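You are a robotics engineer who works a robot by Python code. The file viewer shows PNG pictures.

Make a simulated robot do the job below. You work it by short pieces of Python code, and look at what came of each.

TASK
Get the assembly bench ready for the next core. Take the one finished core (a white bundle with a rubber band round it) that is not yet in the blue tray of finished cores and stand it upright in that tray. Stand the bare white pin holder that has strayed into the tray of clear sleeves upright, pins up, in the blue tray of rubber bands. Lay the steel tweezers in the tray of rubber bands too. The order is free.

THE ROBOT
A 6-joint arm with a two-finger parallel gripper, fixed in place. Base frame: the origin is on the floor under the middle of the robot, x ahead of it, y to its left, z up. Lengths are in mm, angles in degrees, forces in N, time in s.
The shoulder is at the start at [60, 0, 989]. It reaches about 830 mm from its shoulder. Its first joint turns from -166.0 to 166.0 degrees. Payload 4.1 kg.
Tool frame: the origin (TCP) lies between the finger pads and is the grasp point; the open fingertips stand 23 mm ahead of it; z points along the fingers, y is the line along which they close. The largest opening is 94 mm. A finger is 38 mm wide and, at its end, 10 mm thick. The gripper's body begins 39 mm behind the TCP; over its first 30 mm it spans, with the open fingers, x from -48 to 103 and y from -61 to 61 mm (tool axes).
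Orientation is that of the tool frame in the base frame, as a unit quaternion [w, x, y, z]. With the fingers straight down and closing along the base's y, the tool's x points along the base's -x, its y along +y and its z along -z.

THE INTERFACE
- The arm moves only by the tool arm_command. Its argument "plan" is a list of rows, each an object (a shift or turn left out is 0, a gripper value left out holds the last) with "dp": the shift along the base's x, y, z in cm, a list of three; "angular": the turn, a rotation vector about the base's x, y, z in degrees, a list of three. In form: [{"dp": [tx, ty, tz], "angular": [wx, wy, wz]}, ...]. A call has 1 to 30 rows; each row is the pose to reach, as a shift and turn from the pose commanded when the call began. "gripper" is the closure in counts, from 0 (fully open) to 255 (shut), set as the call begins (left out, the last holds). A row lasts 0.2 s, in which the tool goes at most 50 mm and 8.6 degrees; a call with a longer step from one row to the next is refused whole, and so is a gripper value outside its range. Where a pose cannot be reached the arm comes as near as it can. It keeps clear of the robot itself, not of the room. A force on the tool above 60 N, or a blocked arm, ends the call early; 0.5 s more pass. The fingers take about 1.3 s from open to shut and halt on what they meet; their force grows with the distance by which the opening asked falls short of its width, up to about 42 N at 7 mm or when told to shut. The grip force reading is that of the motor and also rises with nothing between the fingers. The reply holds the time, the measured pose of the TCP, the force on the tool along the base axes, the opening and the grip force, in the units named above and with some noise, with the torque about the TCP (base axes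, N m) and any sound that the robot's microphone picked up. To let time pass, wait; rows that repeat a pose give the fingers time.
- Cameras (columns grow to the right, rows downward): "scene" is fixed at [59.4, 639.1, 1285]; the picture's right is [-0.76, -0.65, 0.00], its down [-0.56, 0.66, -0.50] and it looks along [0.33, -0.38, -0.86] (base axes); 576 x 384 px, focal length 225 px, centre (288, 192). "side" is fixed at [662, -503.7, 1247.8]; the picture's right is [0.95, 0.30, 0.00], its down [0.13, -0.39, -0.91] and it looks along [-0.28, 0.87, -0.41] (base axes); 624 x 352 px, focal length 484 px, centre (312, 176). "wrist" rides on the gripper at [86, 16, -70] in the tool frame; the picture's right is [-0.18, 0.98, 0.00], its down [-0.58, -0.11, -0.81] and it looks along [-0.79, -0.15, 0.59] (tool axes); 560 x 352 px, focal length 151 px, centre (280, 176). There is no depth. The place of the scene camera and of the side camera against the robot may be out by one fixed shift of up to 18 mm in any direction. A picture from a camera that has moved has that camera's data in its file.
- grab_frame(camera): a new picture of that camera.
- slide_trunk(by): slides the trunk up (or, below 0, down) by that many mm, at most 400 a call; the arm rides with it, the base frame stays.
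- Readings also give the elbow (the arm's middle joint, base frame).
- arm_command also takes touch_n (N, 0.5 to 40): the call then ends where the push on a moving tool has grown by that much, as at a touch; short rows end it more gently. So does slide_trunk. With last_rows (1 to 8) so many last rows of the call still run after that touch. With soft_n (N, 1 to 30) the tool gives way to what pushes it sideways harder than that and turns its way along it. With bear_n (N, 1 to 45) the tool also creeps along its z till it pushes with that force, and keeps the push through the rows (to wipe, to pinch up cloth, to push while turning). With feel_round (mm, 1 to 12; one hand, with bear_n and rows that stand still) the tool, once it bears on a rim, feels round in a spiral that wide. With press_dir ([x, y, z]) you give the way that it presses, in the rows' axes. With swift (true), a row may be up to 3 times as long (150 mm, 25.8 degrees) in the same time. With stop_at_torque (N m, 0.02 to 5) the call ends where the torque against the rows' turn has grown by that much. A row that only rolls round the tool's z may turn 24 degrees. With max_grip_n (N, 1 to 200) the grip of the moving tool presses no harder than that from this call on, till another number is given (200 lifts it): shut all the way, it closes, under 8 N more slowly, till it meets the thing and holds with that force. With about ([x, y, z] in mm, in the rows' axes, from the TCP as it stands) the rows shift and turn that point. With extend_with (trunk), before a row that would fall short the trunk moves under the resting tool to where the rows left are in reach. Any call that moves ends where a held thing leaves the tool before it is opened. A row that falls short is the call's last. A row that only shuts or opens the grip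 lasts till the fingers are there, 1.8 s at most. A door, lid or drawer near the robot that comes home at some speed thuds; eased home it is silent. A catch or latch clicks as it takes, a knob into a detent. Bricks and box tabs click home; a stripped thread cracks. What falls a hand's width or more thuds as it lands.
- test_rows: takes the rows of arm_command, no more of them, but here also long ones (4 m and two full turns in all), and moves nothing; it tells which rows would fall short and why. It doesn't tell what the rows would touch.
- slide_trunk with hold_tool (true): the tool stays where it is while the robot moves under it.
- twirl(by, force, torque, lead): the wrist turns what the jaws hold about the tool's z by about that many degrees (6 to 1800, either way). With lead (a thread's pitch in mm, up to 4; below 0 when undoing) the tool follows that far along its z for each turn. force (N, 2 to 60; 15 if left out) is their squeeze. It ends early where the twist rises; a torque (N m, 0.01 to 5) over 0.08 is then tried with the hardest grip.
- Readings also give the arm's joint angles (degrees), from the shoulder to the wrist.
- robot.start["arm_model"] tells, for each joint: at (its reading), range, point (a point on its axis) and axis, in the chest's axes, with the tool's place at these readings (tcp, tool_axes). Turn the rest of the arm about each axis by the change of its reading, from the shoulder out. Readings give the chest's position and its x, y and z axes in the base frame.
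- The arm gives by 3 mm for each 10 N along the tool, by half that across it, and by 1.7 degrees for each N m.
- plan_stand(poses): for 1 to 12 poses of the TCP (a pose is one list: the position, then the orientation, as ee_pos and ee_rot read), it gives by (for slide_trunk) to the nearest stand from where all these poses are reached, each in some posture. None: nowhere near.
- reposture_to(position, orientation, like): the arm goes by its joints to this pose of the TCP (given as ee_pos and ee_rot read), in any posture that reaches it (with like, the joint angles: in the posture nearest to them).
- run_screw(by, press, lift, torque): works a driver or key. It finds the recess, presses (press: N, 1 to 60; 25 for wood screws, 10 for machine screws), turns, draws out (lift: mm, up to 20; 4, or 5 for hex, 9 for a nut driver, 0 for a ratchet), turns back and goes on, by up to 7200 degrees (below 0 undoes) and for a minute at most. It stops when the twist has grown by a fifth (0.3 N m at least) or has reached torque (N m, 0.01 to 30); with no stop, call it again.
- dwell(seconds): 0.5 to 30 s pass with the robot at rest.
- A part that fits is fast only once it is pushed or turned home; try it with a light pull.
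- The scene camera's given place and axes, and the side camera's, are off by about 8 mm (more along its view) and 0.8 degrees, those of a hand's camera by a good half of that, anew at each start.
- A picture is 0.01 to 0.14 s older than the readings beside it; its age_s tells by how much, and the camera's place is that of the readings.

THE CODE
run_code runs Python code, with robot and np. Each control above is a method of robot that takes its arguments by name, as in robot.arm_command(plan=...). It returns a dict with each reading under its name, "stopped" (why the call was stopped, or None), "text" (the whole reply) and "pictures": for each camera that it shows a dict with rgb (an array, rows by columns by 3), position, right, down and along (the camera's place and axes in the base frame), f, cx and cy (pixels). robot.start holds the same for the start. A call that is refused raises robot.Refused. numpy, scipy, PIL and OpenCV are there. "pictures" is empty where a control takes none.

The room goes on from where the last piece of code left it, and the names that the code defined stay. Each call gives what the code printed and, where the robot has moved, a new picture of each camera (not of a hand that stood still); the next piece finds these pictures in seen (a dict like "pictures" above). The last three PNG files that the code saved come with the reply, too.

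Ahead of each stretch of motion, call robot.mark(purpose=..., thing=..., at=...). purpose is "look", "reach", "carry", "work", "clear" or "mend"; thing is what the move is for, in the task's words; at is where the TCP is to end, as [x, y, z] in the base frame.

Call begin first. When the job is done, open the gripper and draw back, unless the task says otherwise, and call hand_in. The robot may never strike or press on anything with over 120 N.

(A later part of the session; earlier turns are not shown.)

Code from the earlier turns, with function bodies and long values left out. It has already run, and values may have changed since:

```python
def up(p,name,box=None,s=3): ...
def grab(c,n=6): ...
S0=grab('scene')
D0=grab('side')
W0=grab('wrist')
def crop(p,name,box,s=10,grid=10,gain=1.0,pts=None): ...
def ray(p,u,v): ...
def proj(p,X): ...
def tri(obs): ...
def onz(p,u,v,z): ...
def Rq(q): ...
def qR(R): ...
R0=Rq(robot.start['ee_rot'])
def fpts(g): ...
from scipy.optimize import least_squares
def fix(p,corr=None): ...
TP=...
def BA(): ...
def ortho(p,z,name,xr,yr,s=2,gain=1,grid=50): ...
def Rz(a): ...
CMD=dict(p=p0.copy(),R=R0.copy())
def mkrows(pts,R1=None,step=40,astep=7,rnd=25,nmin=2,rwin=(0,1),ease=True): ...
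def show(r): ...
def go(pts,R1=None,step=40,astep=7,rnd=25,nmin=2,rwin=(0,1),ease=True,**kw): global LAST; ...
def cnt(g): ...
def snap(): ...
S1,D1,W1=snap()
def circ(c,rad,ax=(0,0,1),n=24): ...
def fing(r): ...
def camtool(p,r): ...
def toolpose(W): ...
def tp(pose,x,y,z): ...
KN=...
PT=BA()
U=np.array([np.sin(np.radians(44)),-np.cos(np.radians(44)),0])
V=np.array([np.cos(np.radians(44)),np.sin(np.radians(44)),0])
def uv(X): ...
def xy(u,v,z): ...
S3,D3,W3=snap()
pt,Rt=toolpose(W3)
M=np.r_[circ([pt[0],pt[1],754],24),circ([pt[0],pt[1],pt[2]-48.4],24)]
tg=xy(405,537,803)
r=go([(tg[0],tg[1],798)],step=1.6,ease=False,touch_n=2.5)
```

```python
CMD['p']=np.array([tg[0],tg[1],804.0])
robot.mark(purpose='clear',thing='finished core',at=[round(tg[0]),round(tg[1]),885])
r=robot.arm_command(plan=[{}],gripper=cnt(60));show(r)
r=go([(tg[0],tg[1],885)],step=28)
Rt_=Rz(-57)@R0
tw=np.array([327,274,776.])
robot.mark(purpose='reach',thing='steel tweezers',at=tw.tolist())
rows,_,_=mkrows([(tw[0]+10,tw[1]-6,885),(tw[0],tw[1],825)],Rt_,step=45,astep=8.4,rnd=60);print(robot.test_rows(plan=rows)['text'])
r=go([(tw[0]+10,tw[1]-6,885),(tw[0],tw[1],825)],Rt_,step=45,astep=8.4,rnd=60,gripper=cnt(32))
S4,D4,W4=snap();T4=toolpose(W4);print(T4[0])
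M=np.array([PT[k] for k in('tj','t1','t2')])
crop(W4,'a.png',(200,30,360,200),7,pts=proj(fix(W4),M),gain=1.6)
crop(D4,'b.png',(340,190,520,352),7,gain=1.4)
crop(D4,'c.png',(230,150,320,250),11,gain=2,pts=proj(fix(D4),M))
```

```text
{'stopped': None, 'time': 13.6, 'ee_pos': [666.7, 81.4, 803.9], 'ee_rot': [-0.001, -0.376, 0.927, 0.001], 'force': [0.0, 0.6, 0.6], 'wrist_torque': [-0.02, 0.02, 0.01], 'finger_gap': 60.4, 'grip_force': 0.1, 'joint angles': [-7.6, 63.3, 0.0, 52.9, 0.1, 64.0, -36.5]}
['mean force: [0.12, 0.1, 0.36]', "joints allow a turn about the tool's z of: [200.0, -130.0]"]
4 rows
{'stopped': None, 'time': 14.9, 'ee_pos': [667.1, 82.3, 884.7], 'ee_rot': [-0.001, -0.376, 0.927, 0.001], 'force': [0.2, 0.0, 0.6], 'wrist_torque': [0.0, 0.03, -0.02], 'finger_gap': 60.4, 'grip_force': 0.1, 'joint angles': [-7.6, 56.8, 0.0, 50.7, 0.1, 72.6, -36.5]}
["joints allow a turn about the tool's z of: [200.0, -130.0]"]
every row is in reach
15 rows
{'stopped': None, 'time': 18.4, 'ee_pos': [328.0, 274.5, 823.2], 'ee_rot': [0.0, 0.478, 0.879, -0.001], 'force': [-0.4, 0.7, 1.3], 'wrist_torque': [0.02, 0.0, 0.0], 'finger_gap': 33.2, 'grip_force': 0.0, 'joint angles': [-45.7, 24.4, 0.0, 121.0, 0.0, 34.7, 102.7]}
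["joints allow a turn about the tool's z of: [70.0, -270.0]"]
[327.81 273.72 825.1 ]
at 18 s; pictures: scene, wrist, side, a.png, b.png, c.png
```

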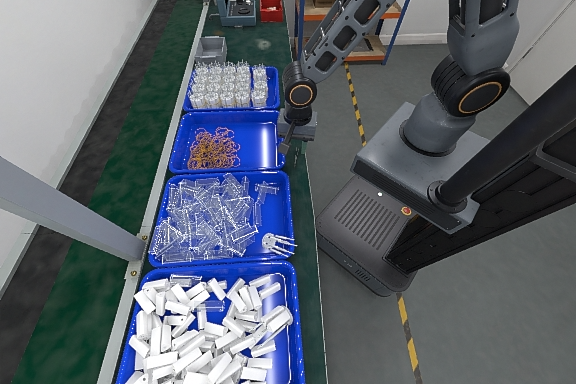

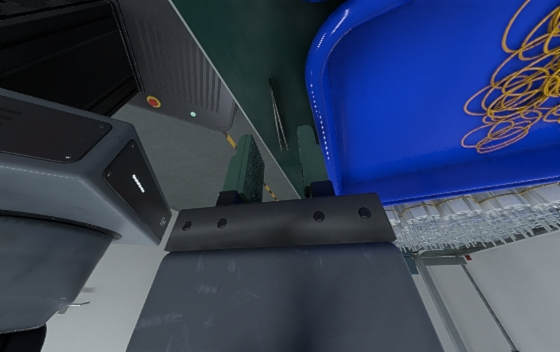

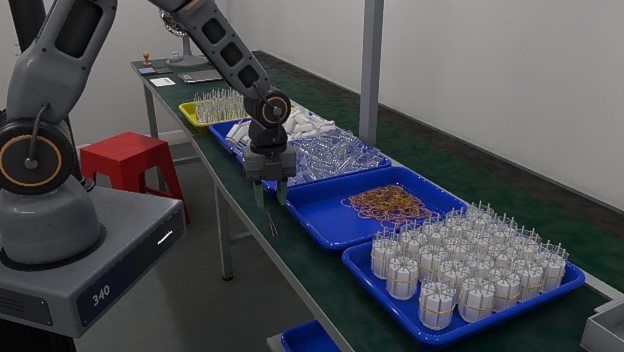

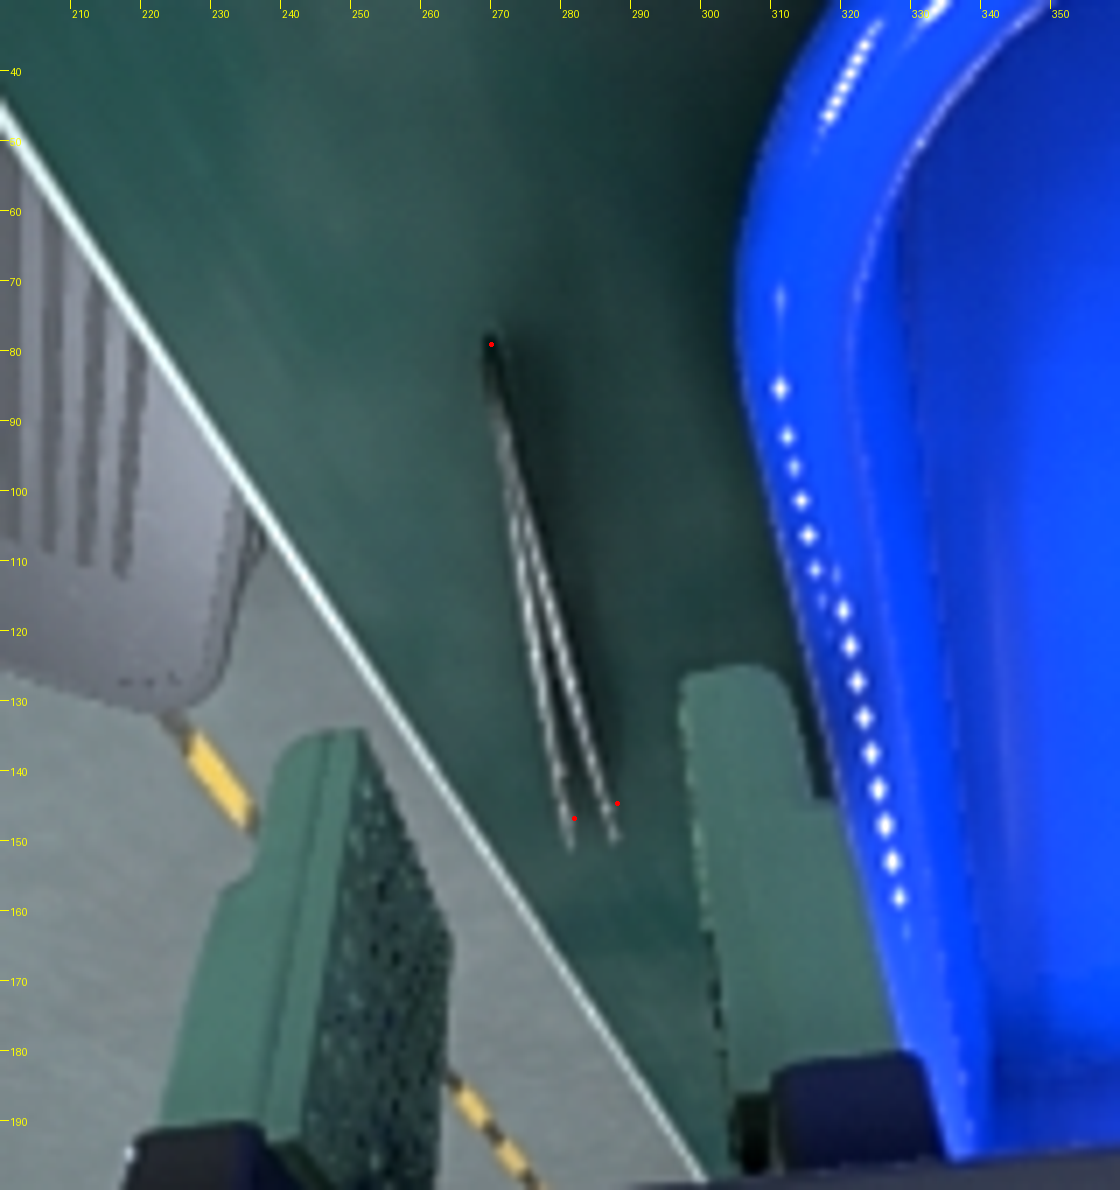

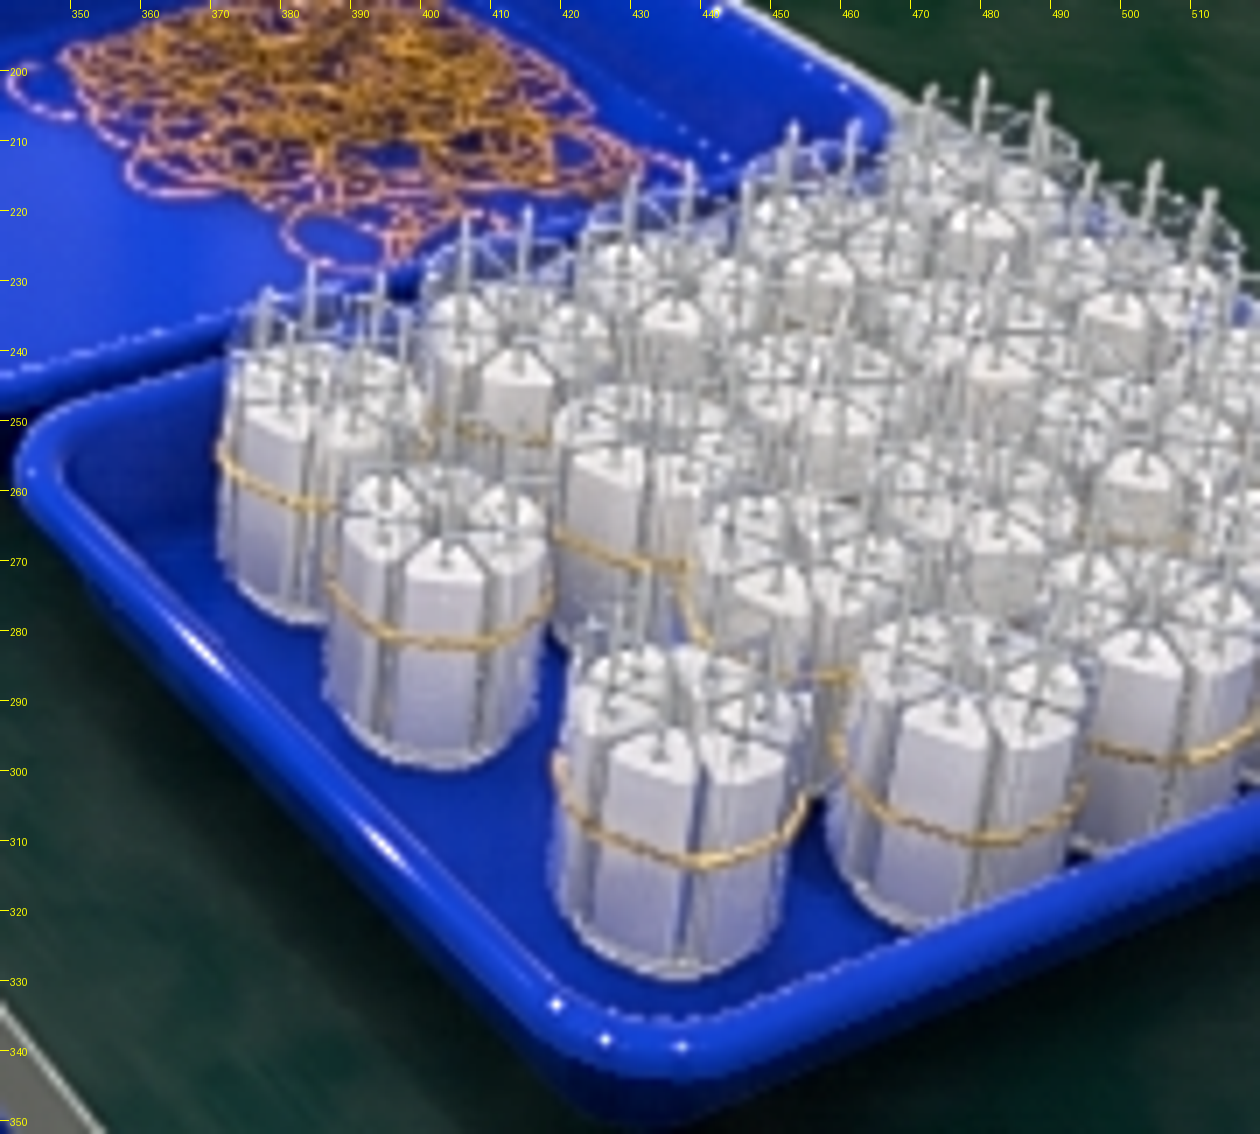

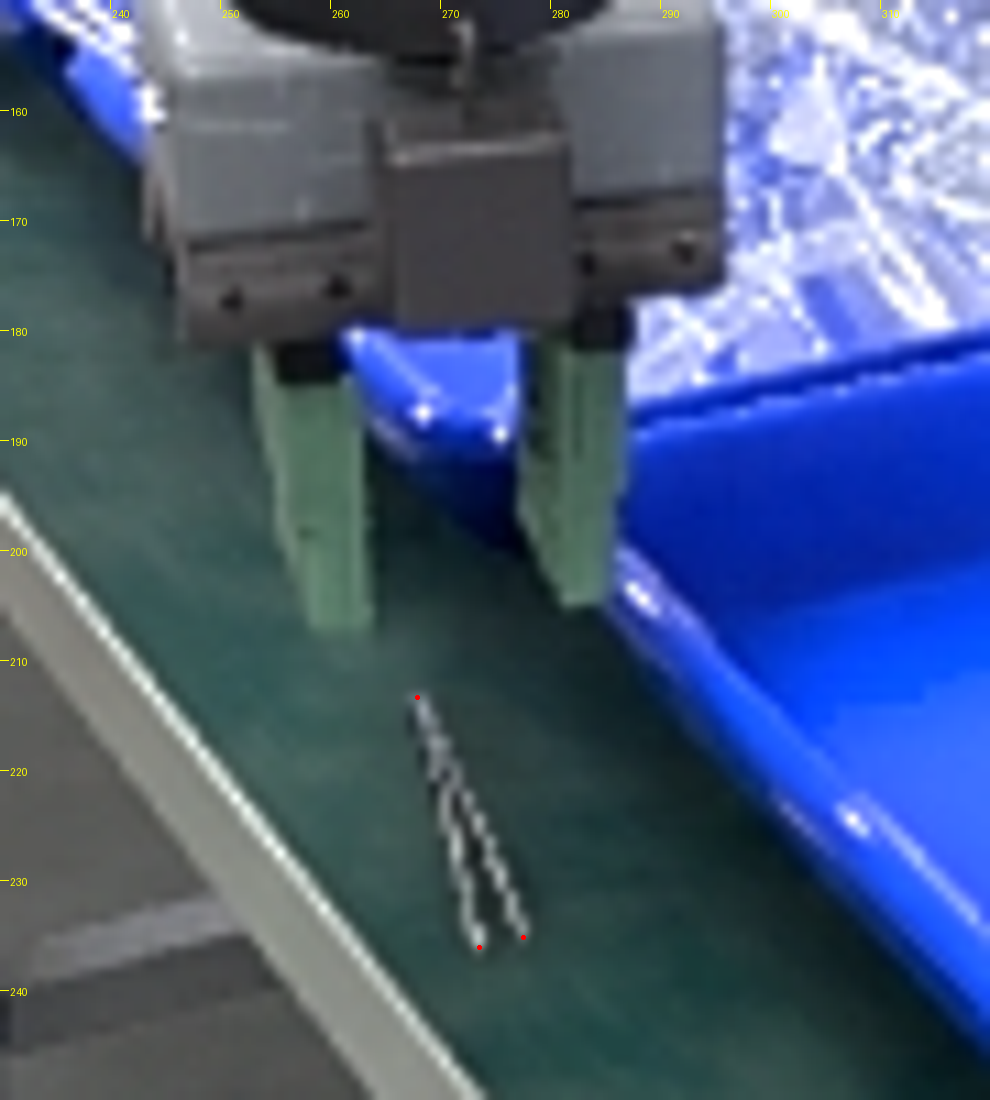

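```python
TP['tj'].append((W4,270,78.5))
TP['t1']=[(D0,277.6,235.3),(W4,288,150.3)];TP['t2']=[(D0,273.6,236),(W4,281.6,151.7),(W0,265.3,147.5)]
h=16.3
KN+=[(D4,tp(T4,-18.3,h+5,23),(283.3,205.3),.7),(D4,tp(T4,-18.3,-h-5,23),(261.2,207.4),.7)]
PT=BA()
# bench edge line: fit height from several views
def edgepts(p,rows,guess,w=6):
    out=[]
    g=p['rgb'].astype(float).mean(2)
    for v in rows:
        u0=int(guess(v+.5));seg=g[v,u0-w:u0+w+1];i=np.argmax(seg)
        if 0<i<2*w:
            a,b,c=seg[i-1:i+2];out.append((u0-w+i+.5+.5*(a-c)/(a-2*b+c),v+.5))
    return out
E=[(W4,edgepts(W4,range(10,150,10),lambda v:200+(v-44)*100/155)),(S0,edgepts(S0,range(100,200,7),lambda v:297.5+(v-97)*11/83)),(W0,edgepts(W0,range(20,160,10),lambda v:245+(165-v)*.785)),(D0,edgepts(D0,range(200,300,10),lambda v:255+(v-226.5)*26.3/33.5))]
def res(x):
    return [ (onz(fix(p),u,v,x[2])@V-x[0]-x[1]*(onz(fix(p),u,v,x[2])@U)) for p,l in E for u,v in l]
s=least_squares(res,[400,0,752],loss='soft_l1');print(s.x,np.round(s.fun,1))
for k in('tj','t1','t2'): print(k,T4[1].T@(PT[k]-T4[0]))
print('rim outer',[T4[1].T@(onz(fix(W4),u,v,787)-T4[0]) for u,v in[(305,75),(309,100),(318,137)]])
```

```text
scene [ 11.06 -14.01  -4.48   0.45   0.11  -0.53]
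side [-0.65 -0.41 -8.23 -0.33  0.03 -0.1 ]
wrist [ 0.32 -0.35  0.34 -0.47  0.44  0.42]
tj [307.87 303.25 757.99] [(-0.1, 0.1), (-0.1, 0.0), (0.4, -0.2), (0.0, 0.1)]
t1 [356.84 233.12 755.04] [(-0.1, 0.0), (0.1, 0.0)]
t2 [350.09 228.39 755.12] [(-0.2, -0.1), (0.1, -0.3), (-0.6, 1.1)]
core [474.24 247.97 808.45] [(0.1, 0.0), (0.4, -0.1), (0.2, 0.4), (0.0, -0.3)]
disc [203.22 519.8  773.86] [(-0.1, 0.0), (-0.2, 0.1), (0.0, 0.1)]
pA [138.27 493.85 805.76] [(0.3, 0.5), (-0.0, 0.3), (-0.0, -0.0)]
pB [133.71 510.92 802.36] [(-0.1, -0.0), (0.1, 0.1), (-0.3, 0.2)]
pC [138.57 526.39 812.3 ] [(0.1, -0.3), (0.1, -0.1), (0.2, 0.1)]
ca [608.44 136.16 806.81] [(-0.4, 0.0), (-0.3, 0.2), (-0.0, 0.2)]
cb [575.89 177.81 808.54] [(0.1, -0.4), (0.6, -0.5), (0.1, -0.9)]
cc [723.34 112.49 805.42] [(-0.1, -0.1), (-0.0, 0.0)]
screw [385.88 775.24 761.33] [(0.0, 0.0), (-0.0, 0.0)]
q1 [461.97 258.65 834.43] [(-0.2, 0.2), (0.0, 0.1)]
q2 [478.43 264.38 833.95] [(-0.0, 0.0), (0.0, 0.0)]
q3 [490.03 253.37 833.64] [(0.0, -0.0), (-0.0, -0.0)]
ring [556.83 341.55 756.53] [(0.2, -0.6), (1.3, -0.3), (0.5, -0.3)]
[(-0.1, -0.1), (-0.1, -0.3), (0.2, -0.0), (0.2, -0.1), (0.1, -0.1), (0.1, 0.0), (0.1, 0.0), (-0.2, -0.1), (0.1, 0.3), (-0.1, 0.5), (-0.4, 0.1), (-0.5, -0.2), (0.5, -0.4), (-1.0, 0.4), (-0.2, 0.4), (-0.3, 0.4), (-0.2, -0.2), (-0.0, -0.4), (-0.0, 0.4), (-0.0, 0.3), (-0.2, -0.1), (0.4, 0.5)]
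[392.37   0.01 750.64] [-0.1 -0.1 -0.1 -0.1 -0.1 -0.1 -0.1 -0.1 -0.1 -0.1 -0.  -0.1 -0.  -0.2
 -1.4 -9.8  1.   1.   1.1  1.   0.8  0.6  0.4  0.3  0.2  0.1 -0.  -0.2
 -0.2  4.2  3.5  2.3  1.5  0.1 -0.7 -1.1 -0.7 -0.6 -1.  -1.  -0.4 -1.2
 -1.4 -0.3 -0.5 -0.3 -0.2  0.   0.3  0.3  0.4  0.6  0.7]
tj [35.66 -0.37 67.1 ]
t1 [-49.82   2.45  70.08]
t2 [-50.11  -5.79  70.03]
rim outer [array([44.42, 25.17, 37.99]), array([27.97, 27.19, 37.99]), array([-7.18, 34.13, 37.99])]
at 18 s; pictures: none, as the robot has not moved
```

```python
g=CMD['p']+Rt_@np.array([-3,-1.5,0])
r=go([(g[0],g[1],784)],step=9,gripper=cnt(17))
r=go([(g[0],g[1],773)],step=1.4,ease=False,touch_n=3)
W5=grab('wrist',3);W5['cam']='wrist';D5=grab('side',3);D5['cam']='side';print(toolpose(W5)[0])
crop(W5,'a.png',(220,80,340,200),8,gain=1.8)
crop(D5,'b.png',(230,170,320,260),10,gain=2)
```

```text
6 rows
{'stopped': None, 'time': 19.9, 'ee_pos': [326.2, 270.0, 782.9], 'ee_rot': [0.0, 0.476, 0.879, 0.0], 'force': [0.2, 0.0, -0.5], 'wrist_torque': [0.0, 0.0, -0.01], 'finger_gap': 18.7, 'grip_force': 0.0, 'joint angles': [-45.3, 30.3, 0.0, 121.5, 0.0, 28.2, 102.3]}
["joints allow a turn about the tool's z of: [70.0, -270.0]"]
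8 rows
{'stopped': None, 'time': 21.8, 'ee_pos': [327.1, 271.0, 772.4], 'ee_rot': [0.0, 0.476, 0.879, 0.0], 'force': [1.3, 1.6, 0.7], 'wrist_torque': [0.03, 0.02, -0.04], 'finger_gap': 15.7, 'grip_force': 0.1, 'joint angles': [-45.3, 32.0, 0.0, 121.3, 0.0, 26.7, 102.3]}
["joints allow a turn about the tool's z of: [70.0, -270.0]"]
[327.5  270.24 772.83]
at 22 s; pictures: scene, wrist, side, a.png, b.png
```

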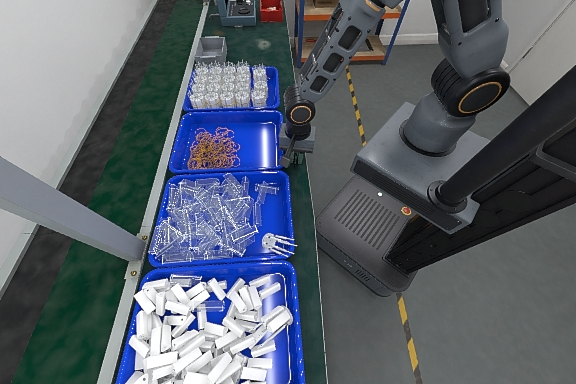

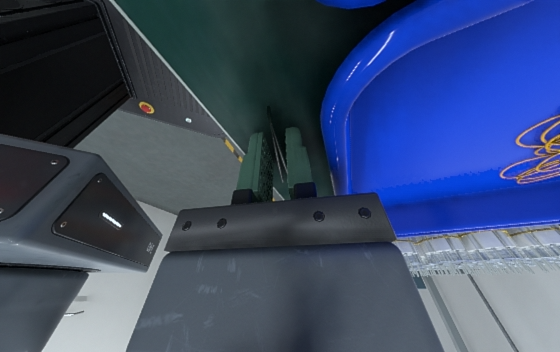

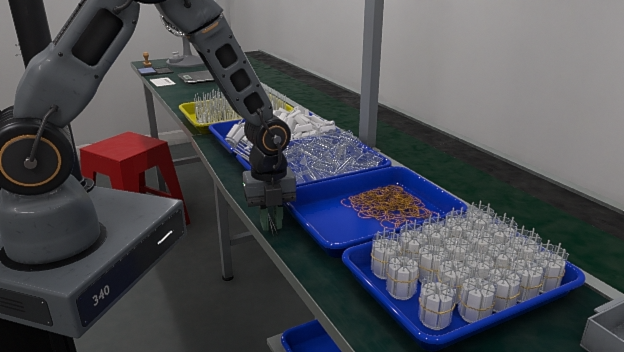

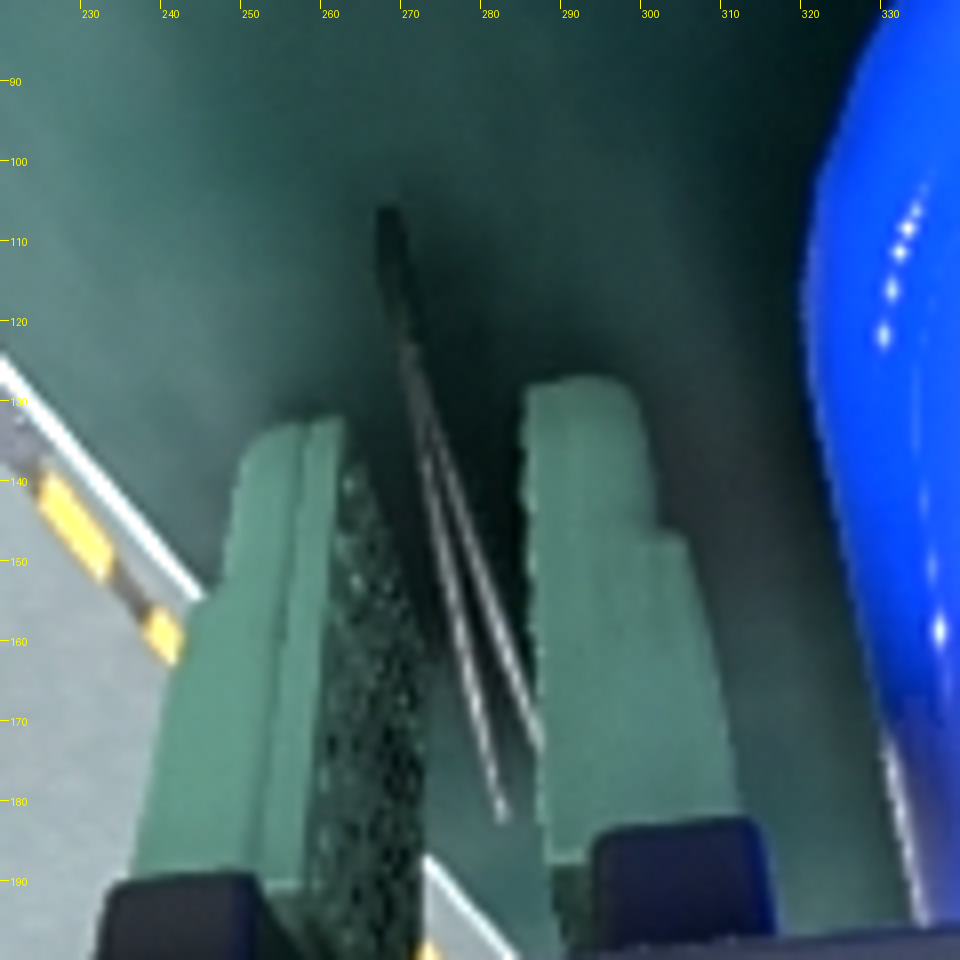

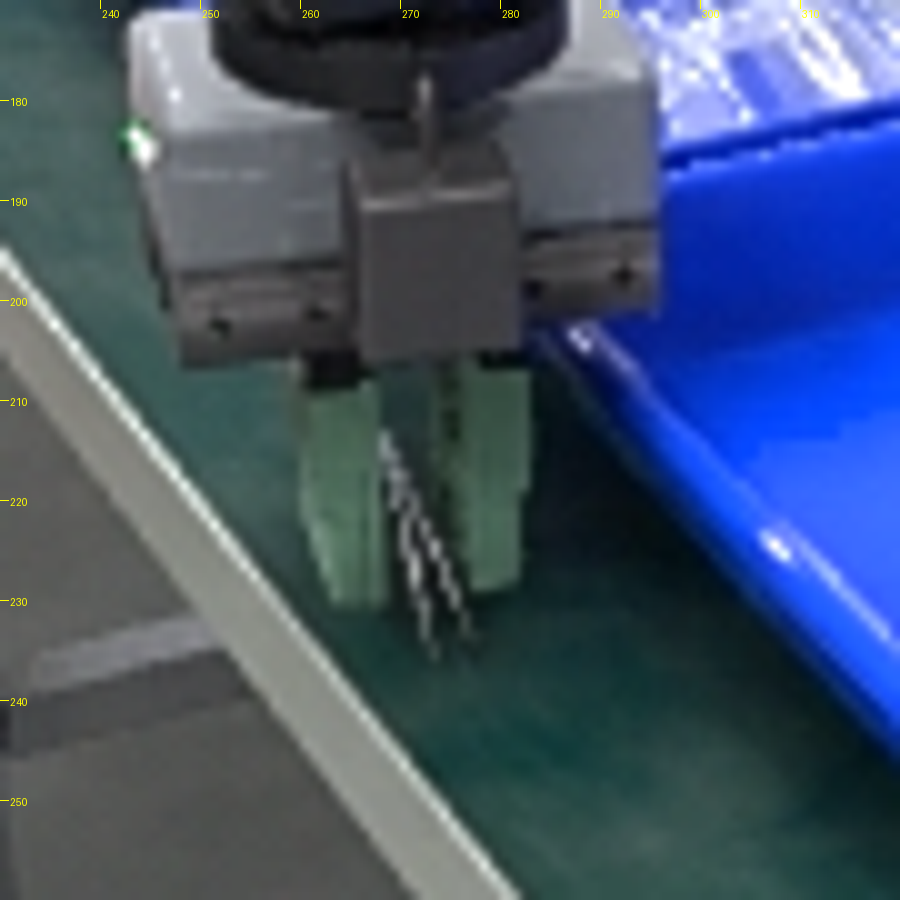

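```python
print(tri([(fix(W5),268.5,106.5),(fix(W4),270,78.5),(fix(D0),268,213.3)]),tri([(fix(W5),282.8,182.7),(fix(W4),281.6,151.7),(fix(D0),273.6,236)]))
r=robot.arm_command(plan=[{}],gripper=255,max_grip_n=15);show(r)
W5=grab('wrist',3);W5['cam']='wrist'
crop(W5,'a.png',(220,80,340,200),8,gain=1.8)
ortho(W1,754,'b.png',(300,700),(150,550),2.5)
ortho(S4,754,'c.png',(300,700),(150,550),2.5)
```

```text
(array([307.35, 304.19, 757.26]), [array([0.8, 2.2]), array([-0.2, -1.8]), array([-0.2,  0.1])]) (array([349.73, 228.6 , 754.45]), [array([0.8, 1.1]), array([-0.1, -0.9]), array([-0.4,  0.2])])
{'stopped': None, 'time': 22.9, 'ee_pos': [327.0, 271.2, 772.4], 'ee_rot': [0.0, 0.476, 0.879, 0.0], 'force': [-0.9, 0.9, -0.1], 'wrist_torque': [0.04, 0.01, 0.03], 'finger_gap': 0.9, 'grip_force': 31.5, 'joint angles': [-45.3, 32.0, 0.0, 121.2, 0.0, 26.8, 102.3]}
['mean force: [-0.23, -0.04, 0.62]', "joints allow a turn about the tool's z of: [70.0, -270.0]"]
at 23 s; pictures: scene, wrist, side, a.png, b.png, c.png
```

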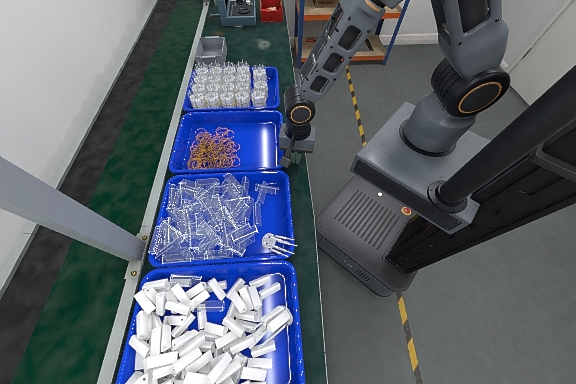

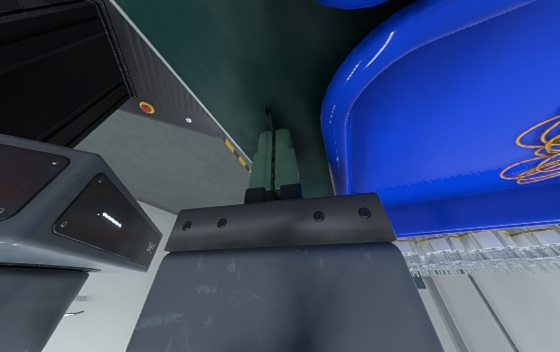

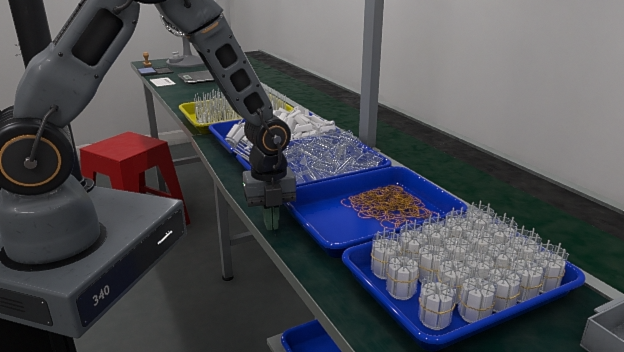

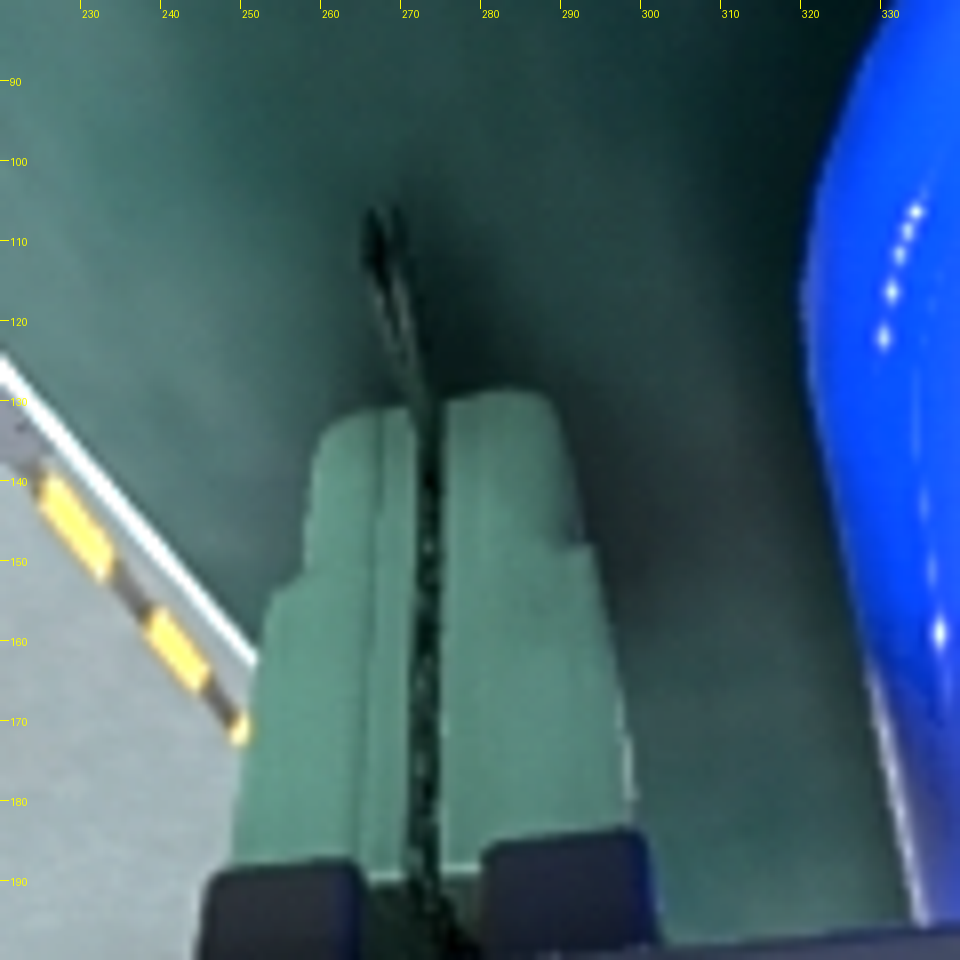

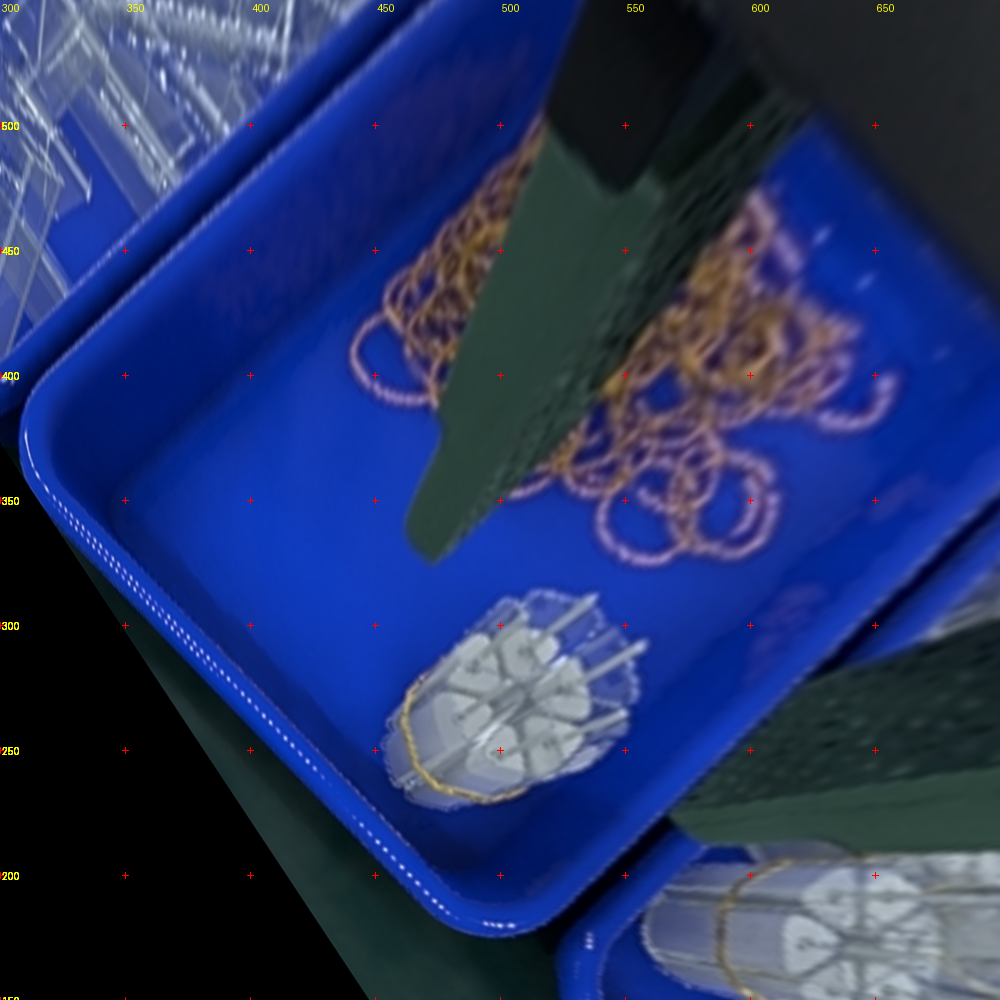

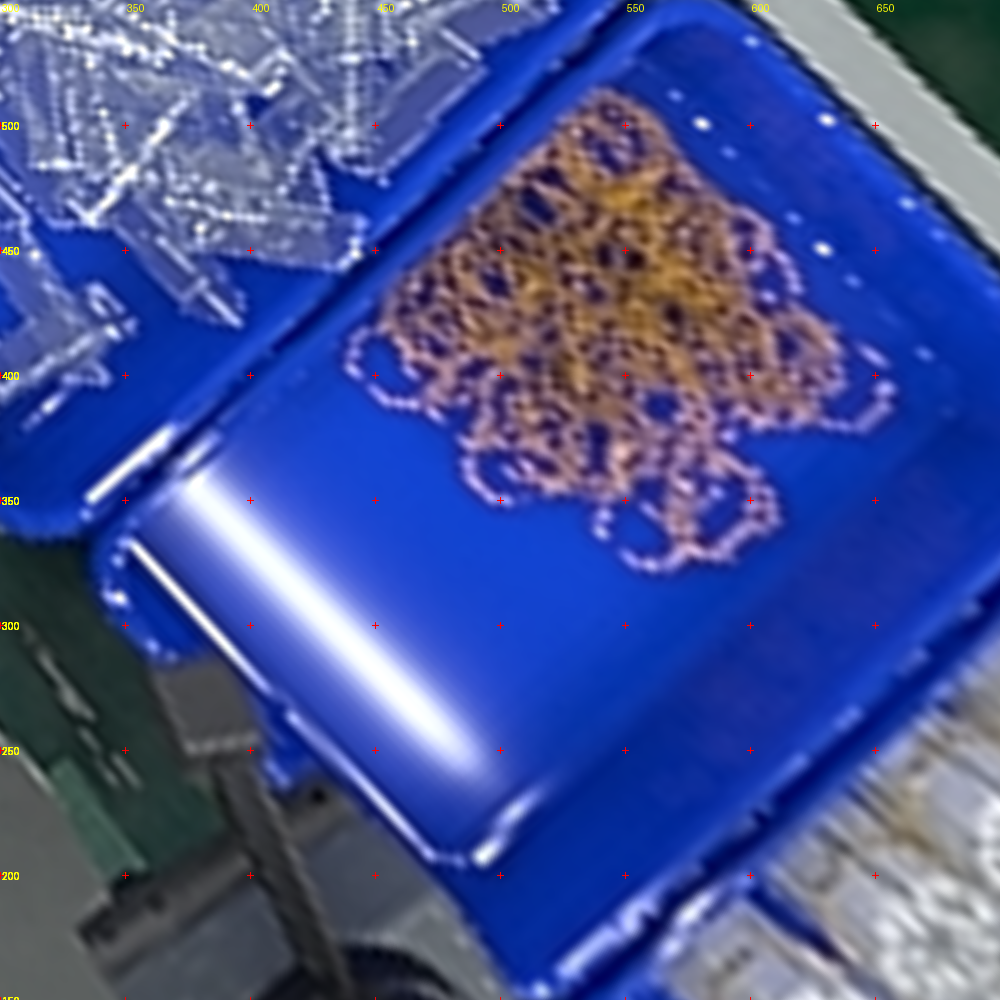

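```python
tg=xy(135,545,775);print(tg)
robot.mark(purpose='carry',thing='steel tweezers',at=tg.round(0).tolist())
Rl=Rz(11)@R0
c=CMD['p']
r=go([(c[0],c[1],845),(tg[0],tg[1],845),(tg[0],tg[1],787)],Rl,step=30,astep=8.4,rnd=30,rwin=(0.17,0.92))
S6,D6,W6=snap();T6=toolpose(W6);print(T6[0])
crop(W6,'a.png',(200,60,360,210),7,gain=1.5)
crop(D6,'b.png',(300,170,400,260),10,gain=1.6)
```

```text
[485.82 281.48 775.  ]
14 rows
{'stopped': 'stopped in row 8: the held thing left the tool; the commanded pose is now the measured one', 'time': 24.9, 'ee_pos': [410.7, 277.2, 844.8], 'ee_rot': [-0.002, 0.204, 0.979, 0.0], 'force': [0.3, 0.2, 0.0], 'wrist_torque': [0.0, -0.03, -0.01], 'finger_gap': 0.1, 'grip_force': 32.6, 'joint angles': [-38.3, 30.1, 0.0, 106.2, 0.1, 44.0, 61.8]}
["joints allow a turn about the tool's z of: [110.0, -230.0]", 'stopped in row 8: the held thing left the tool; the commanded pose is now the measured one']
[409.66 277.73 846.44]
at 25 s; pictures: scene, wrist, side, a.png, b.png
```

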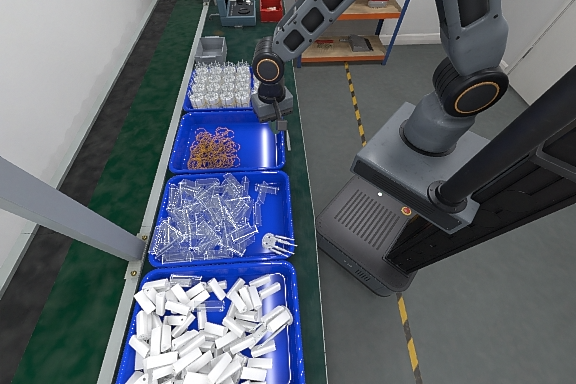

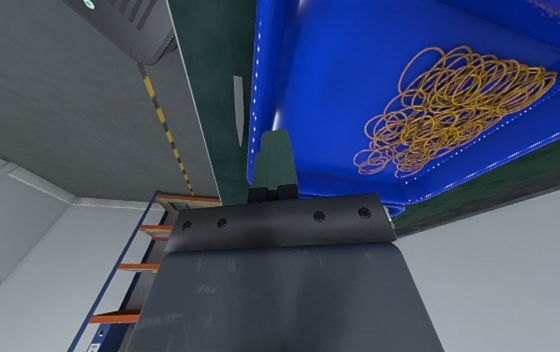

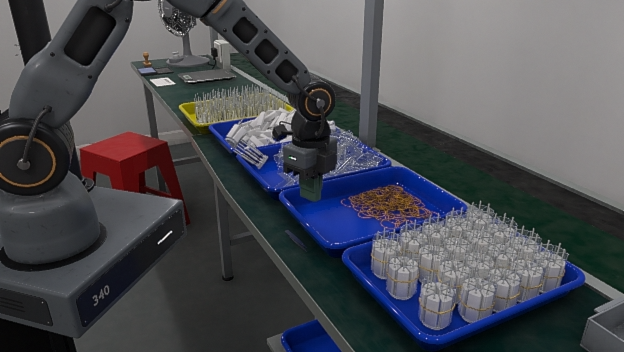

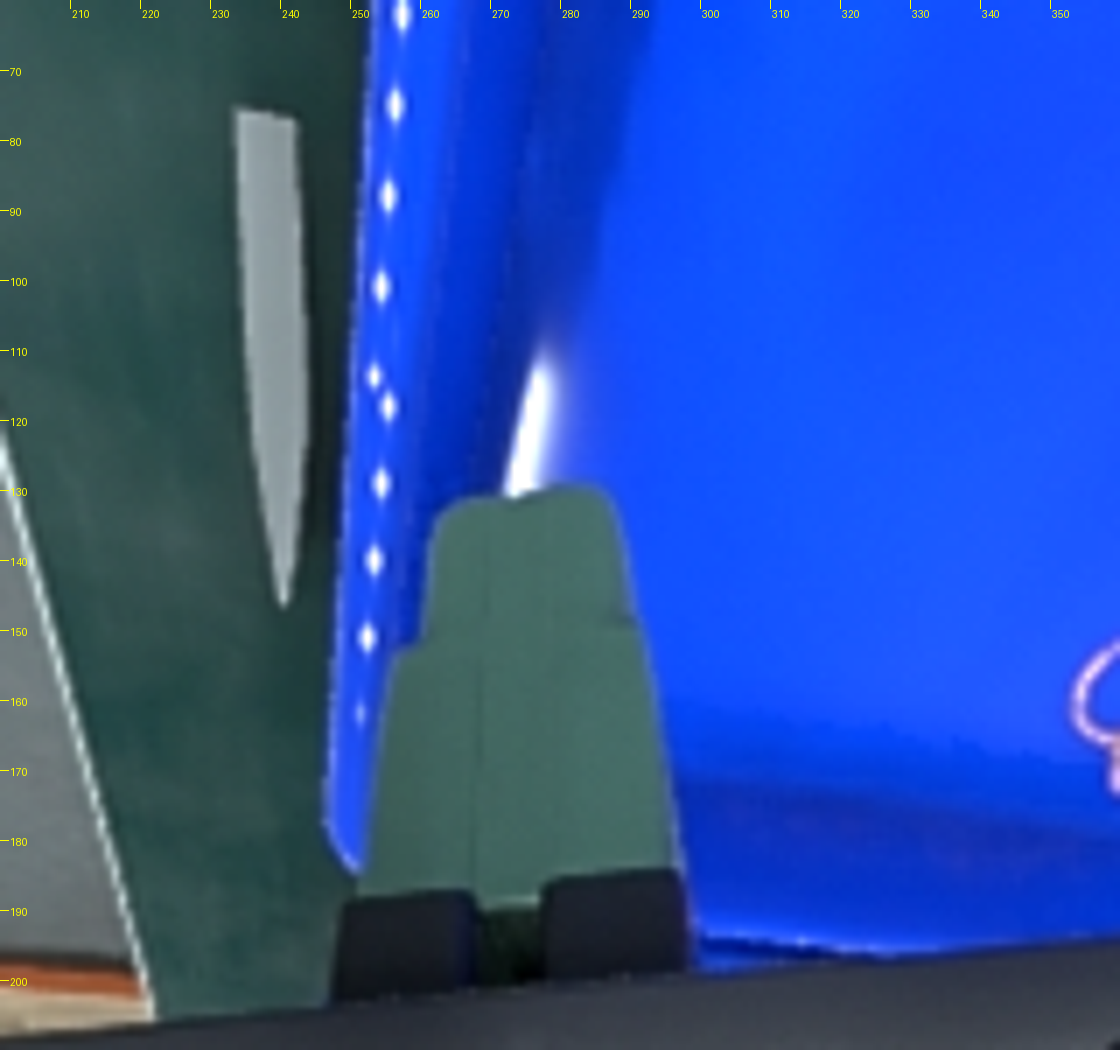

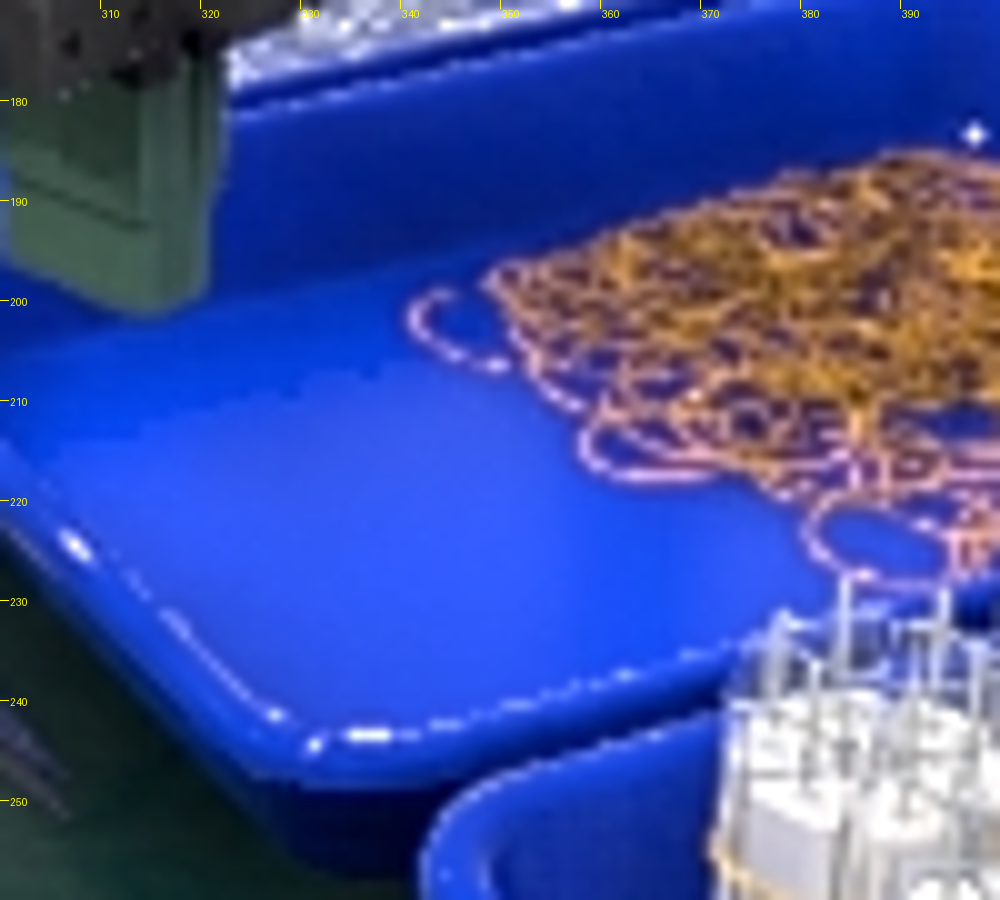

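```python
CMD['p']=np.array(LAST['ee_pos']);CMD['R']=Rq(LAST['ee_rot'])
crop(D6,'a.png',(270,215,330,265),18,gain=2.5)
crop(S6,'b.png',(265,110,315,170),16,gain=1.5)
crop(W6,'c.png',(215,65,275,155),12,gain=1.5)
```

```text
at 25 s; pictures: a.png, b.png, c.png
```

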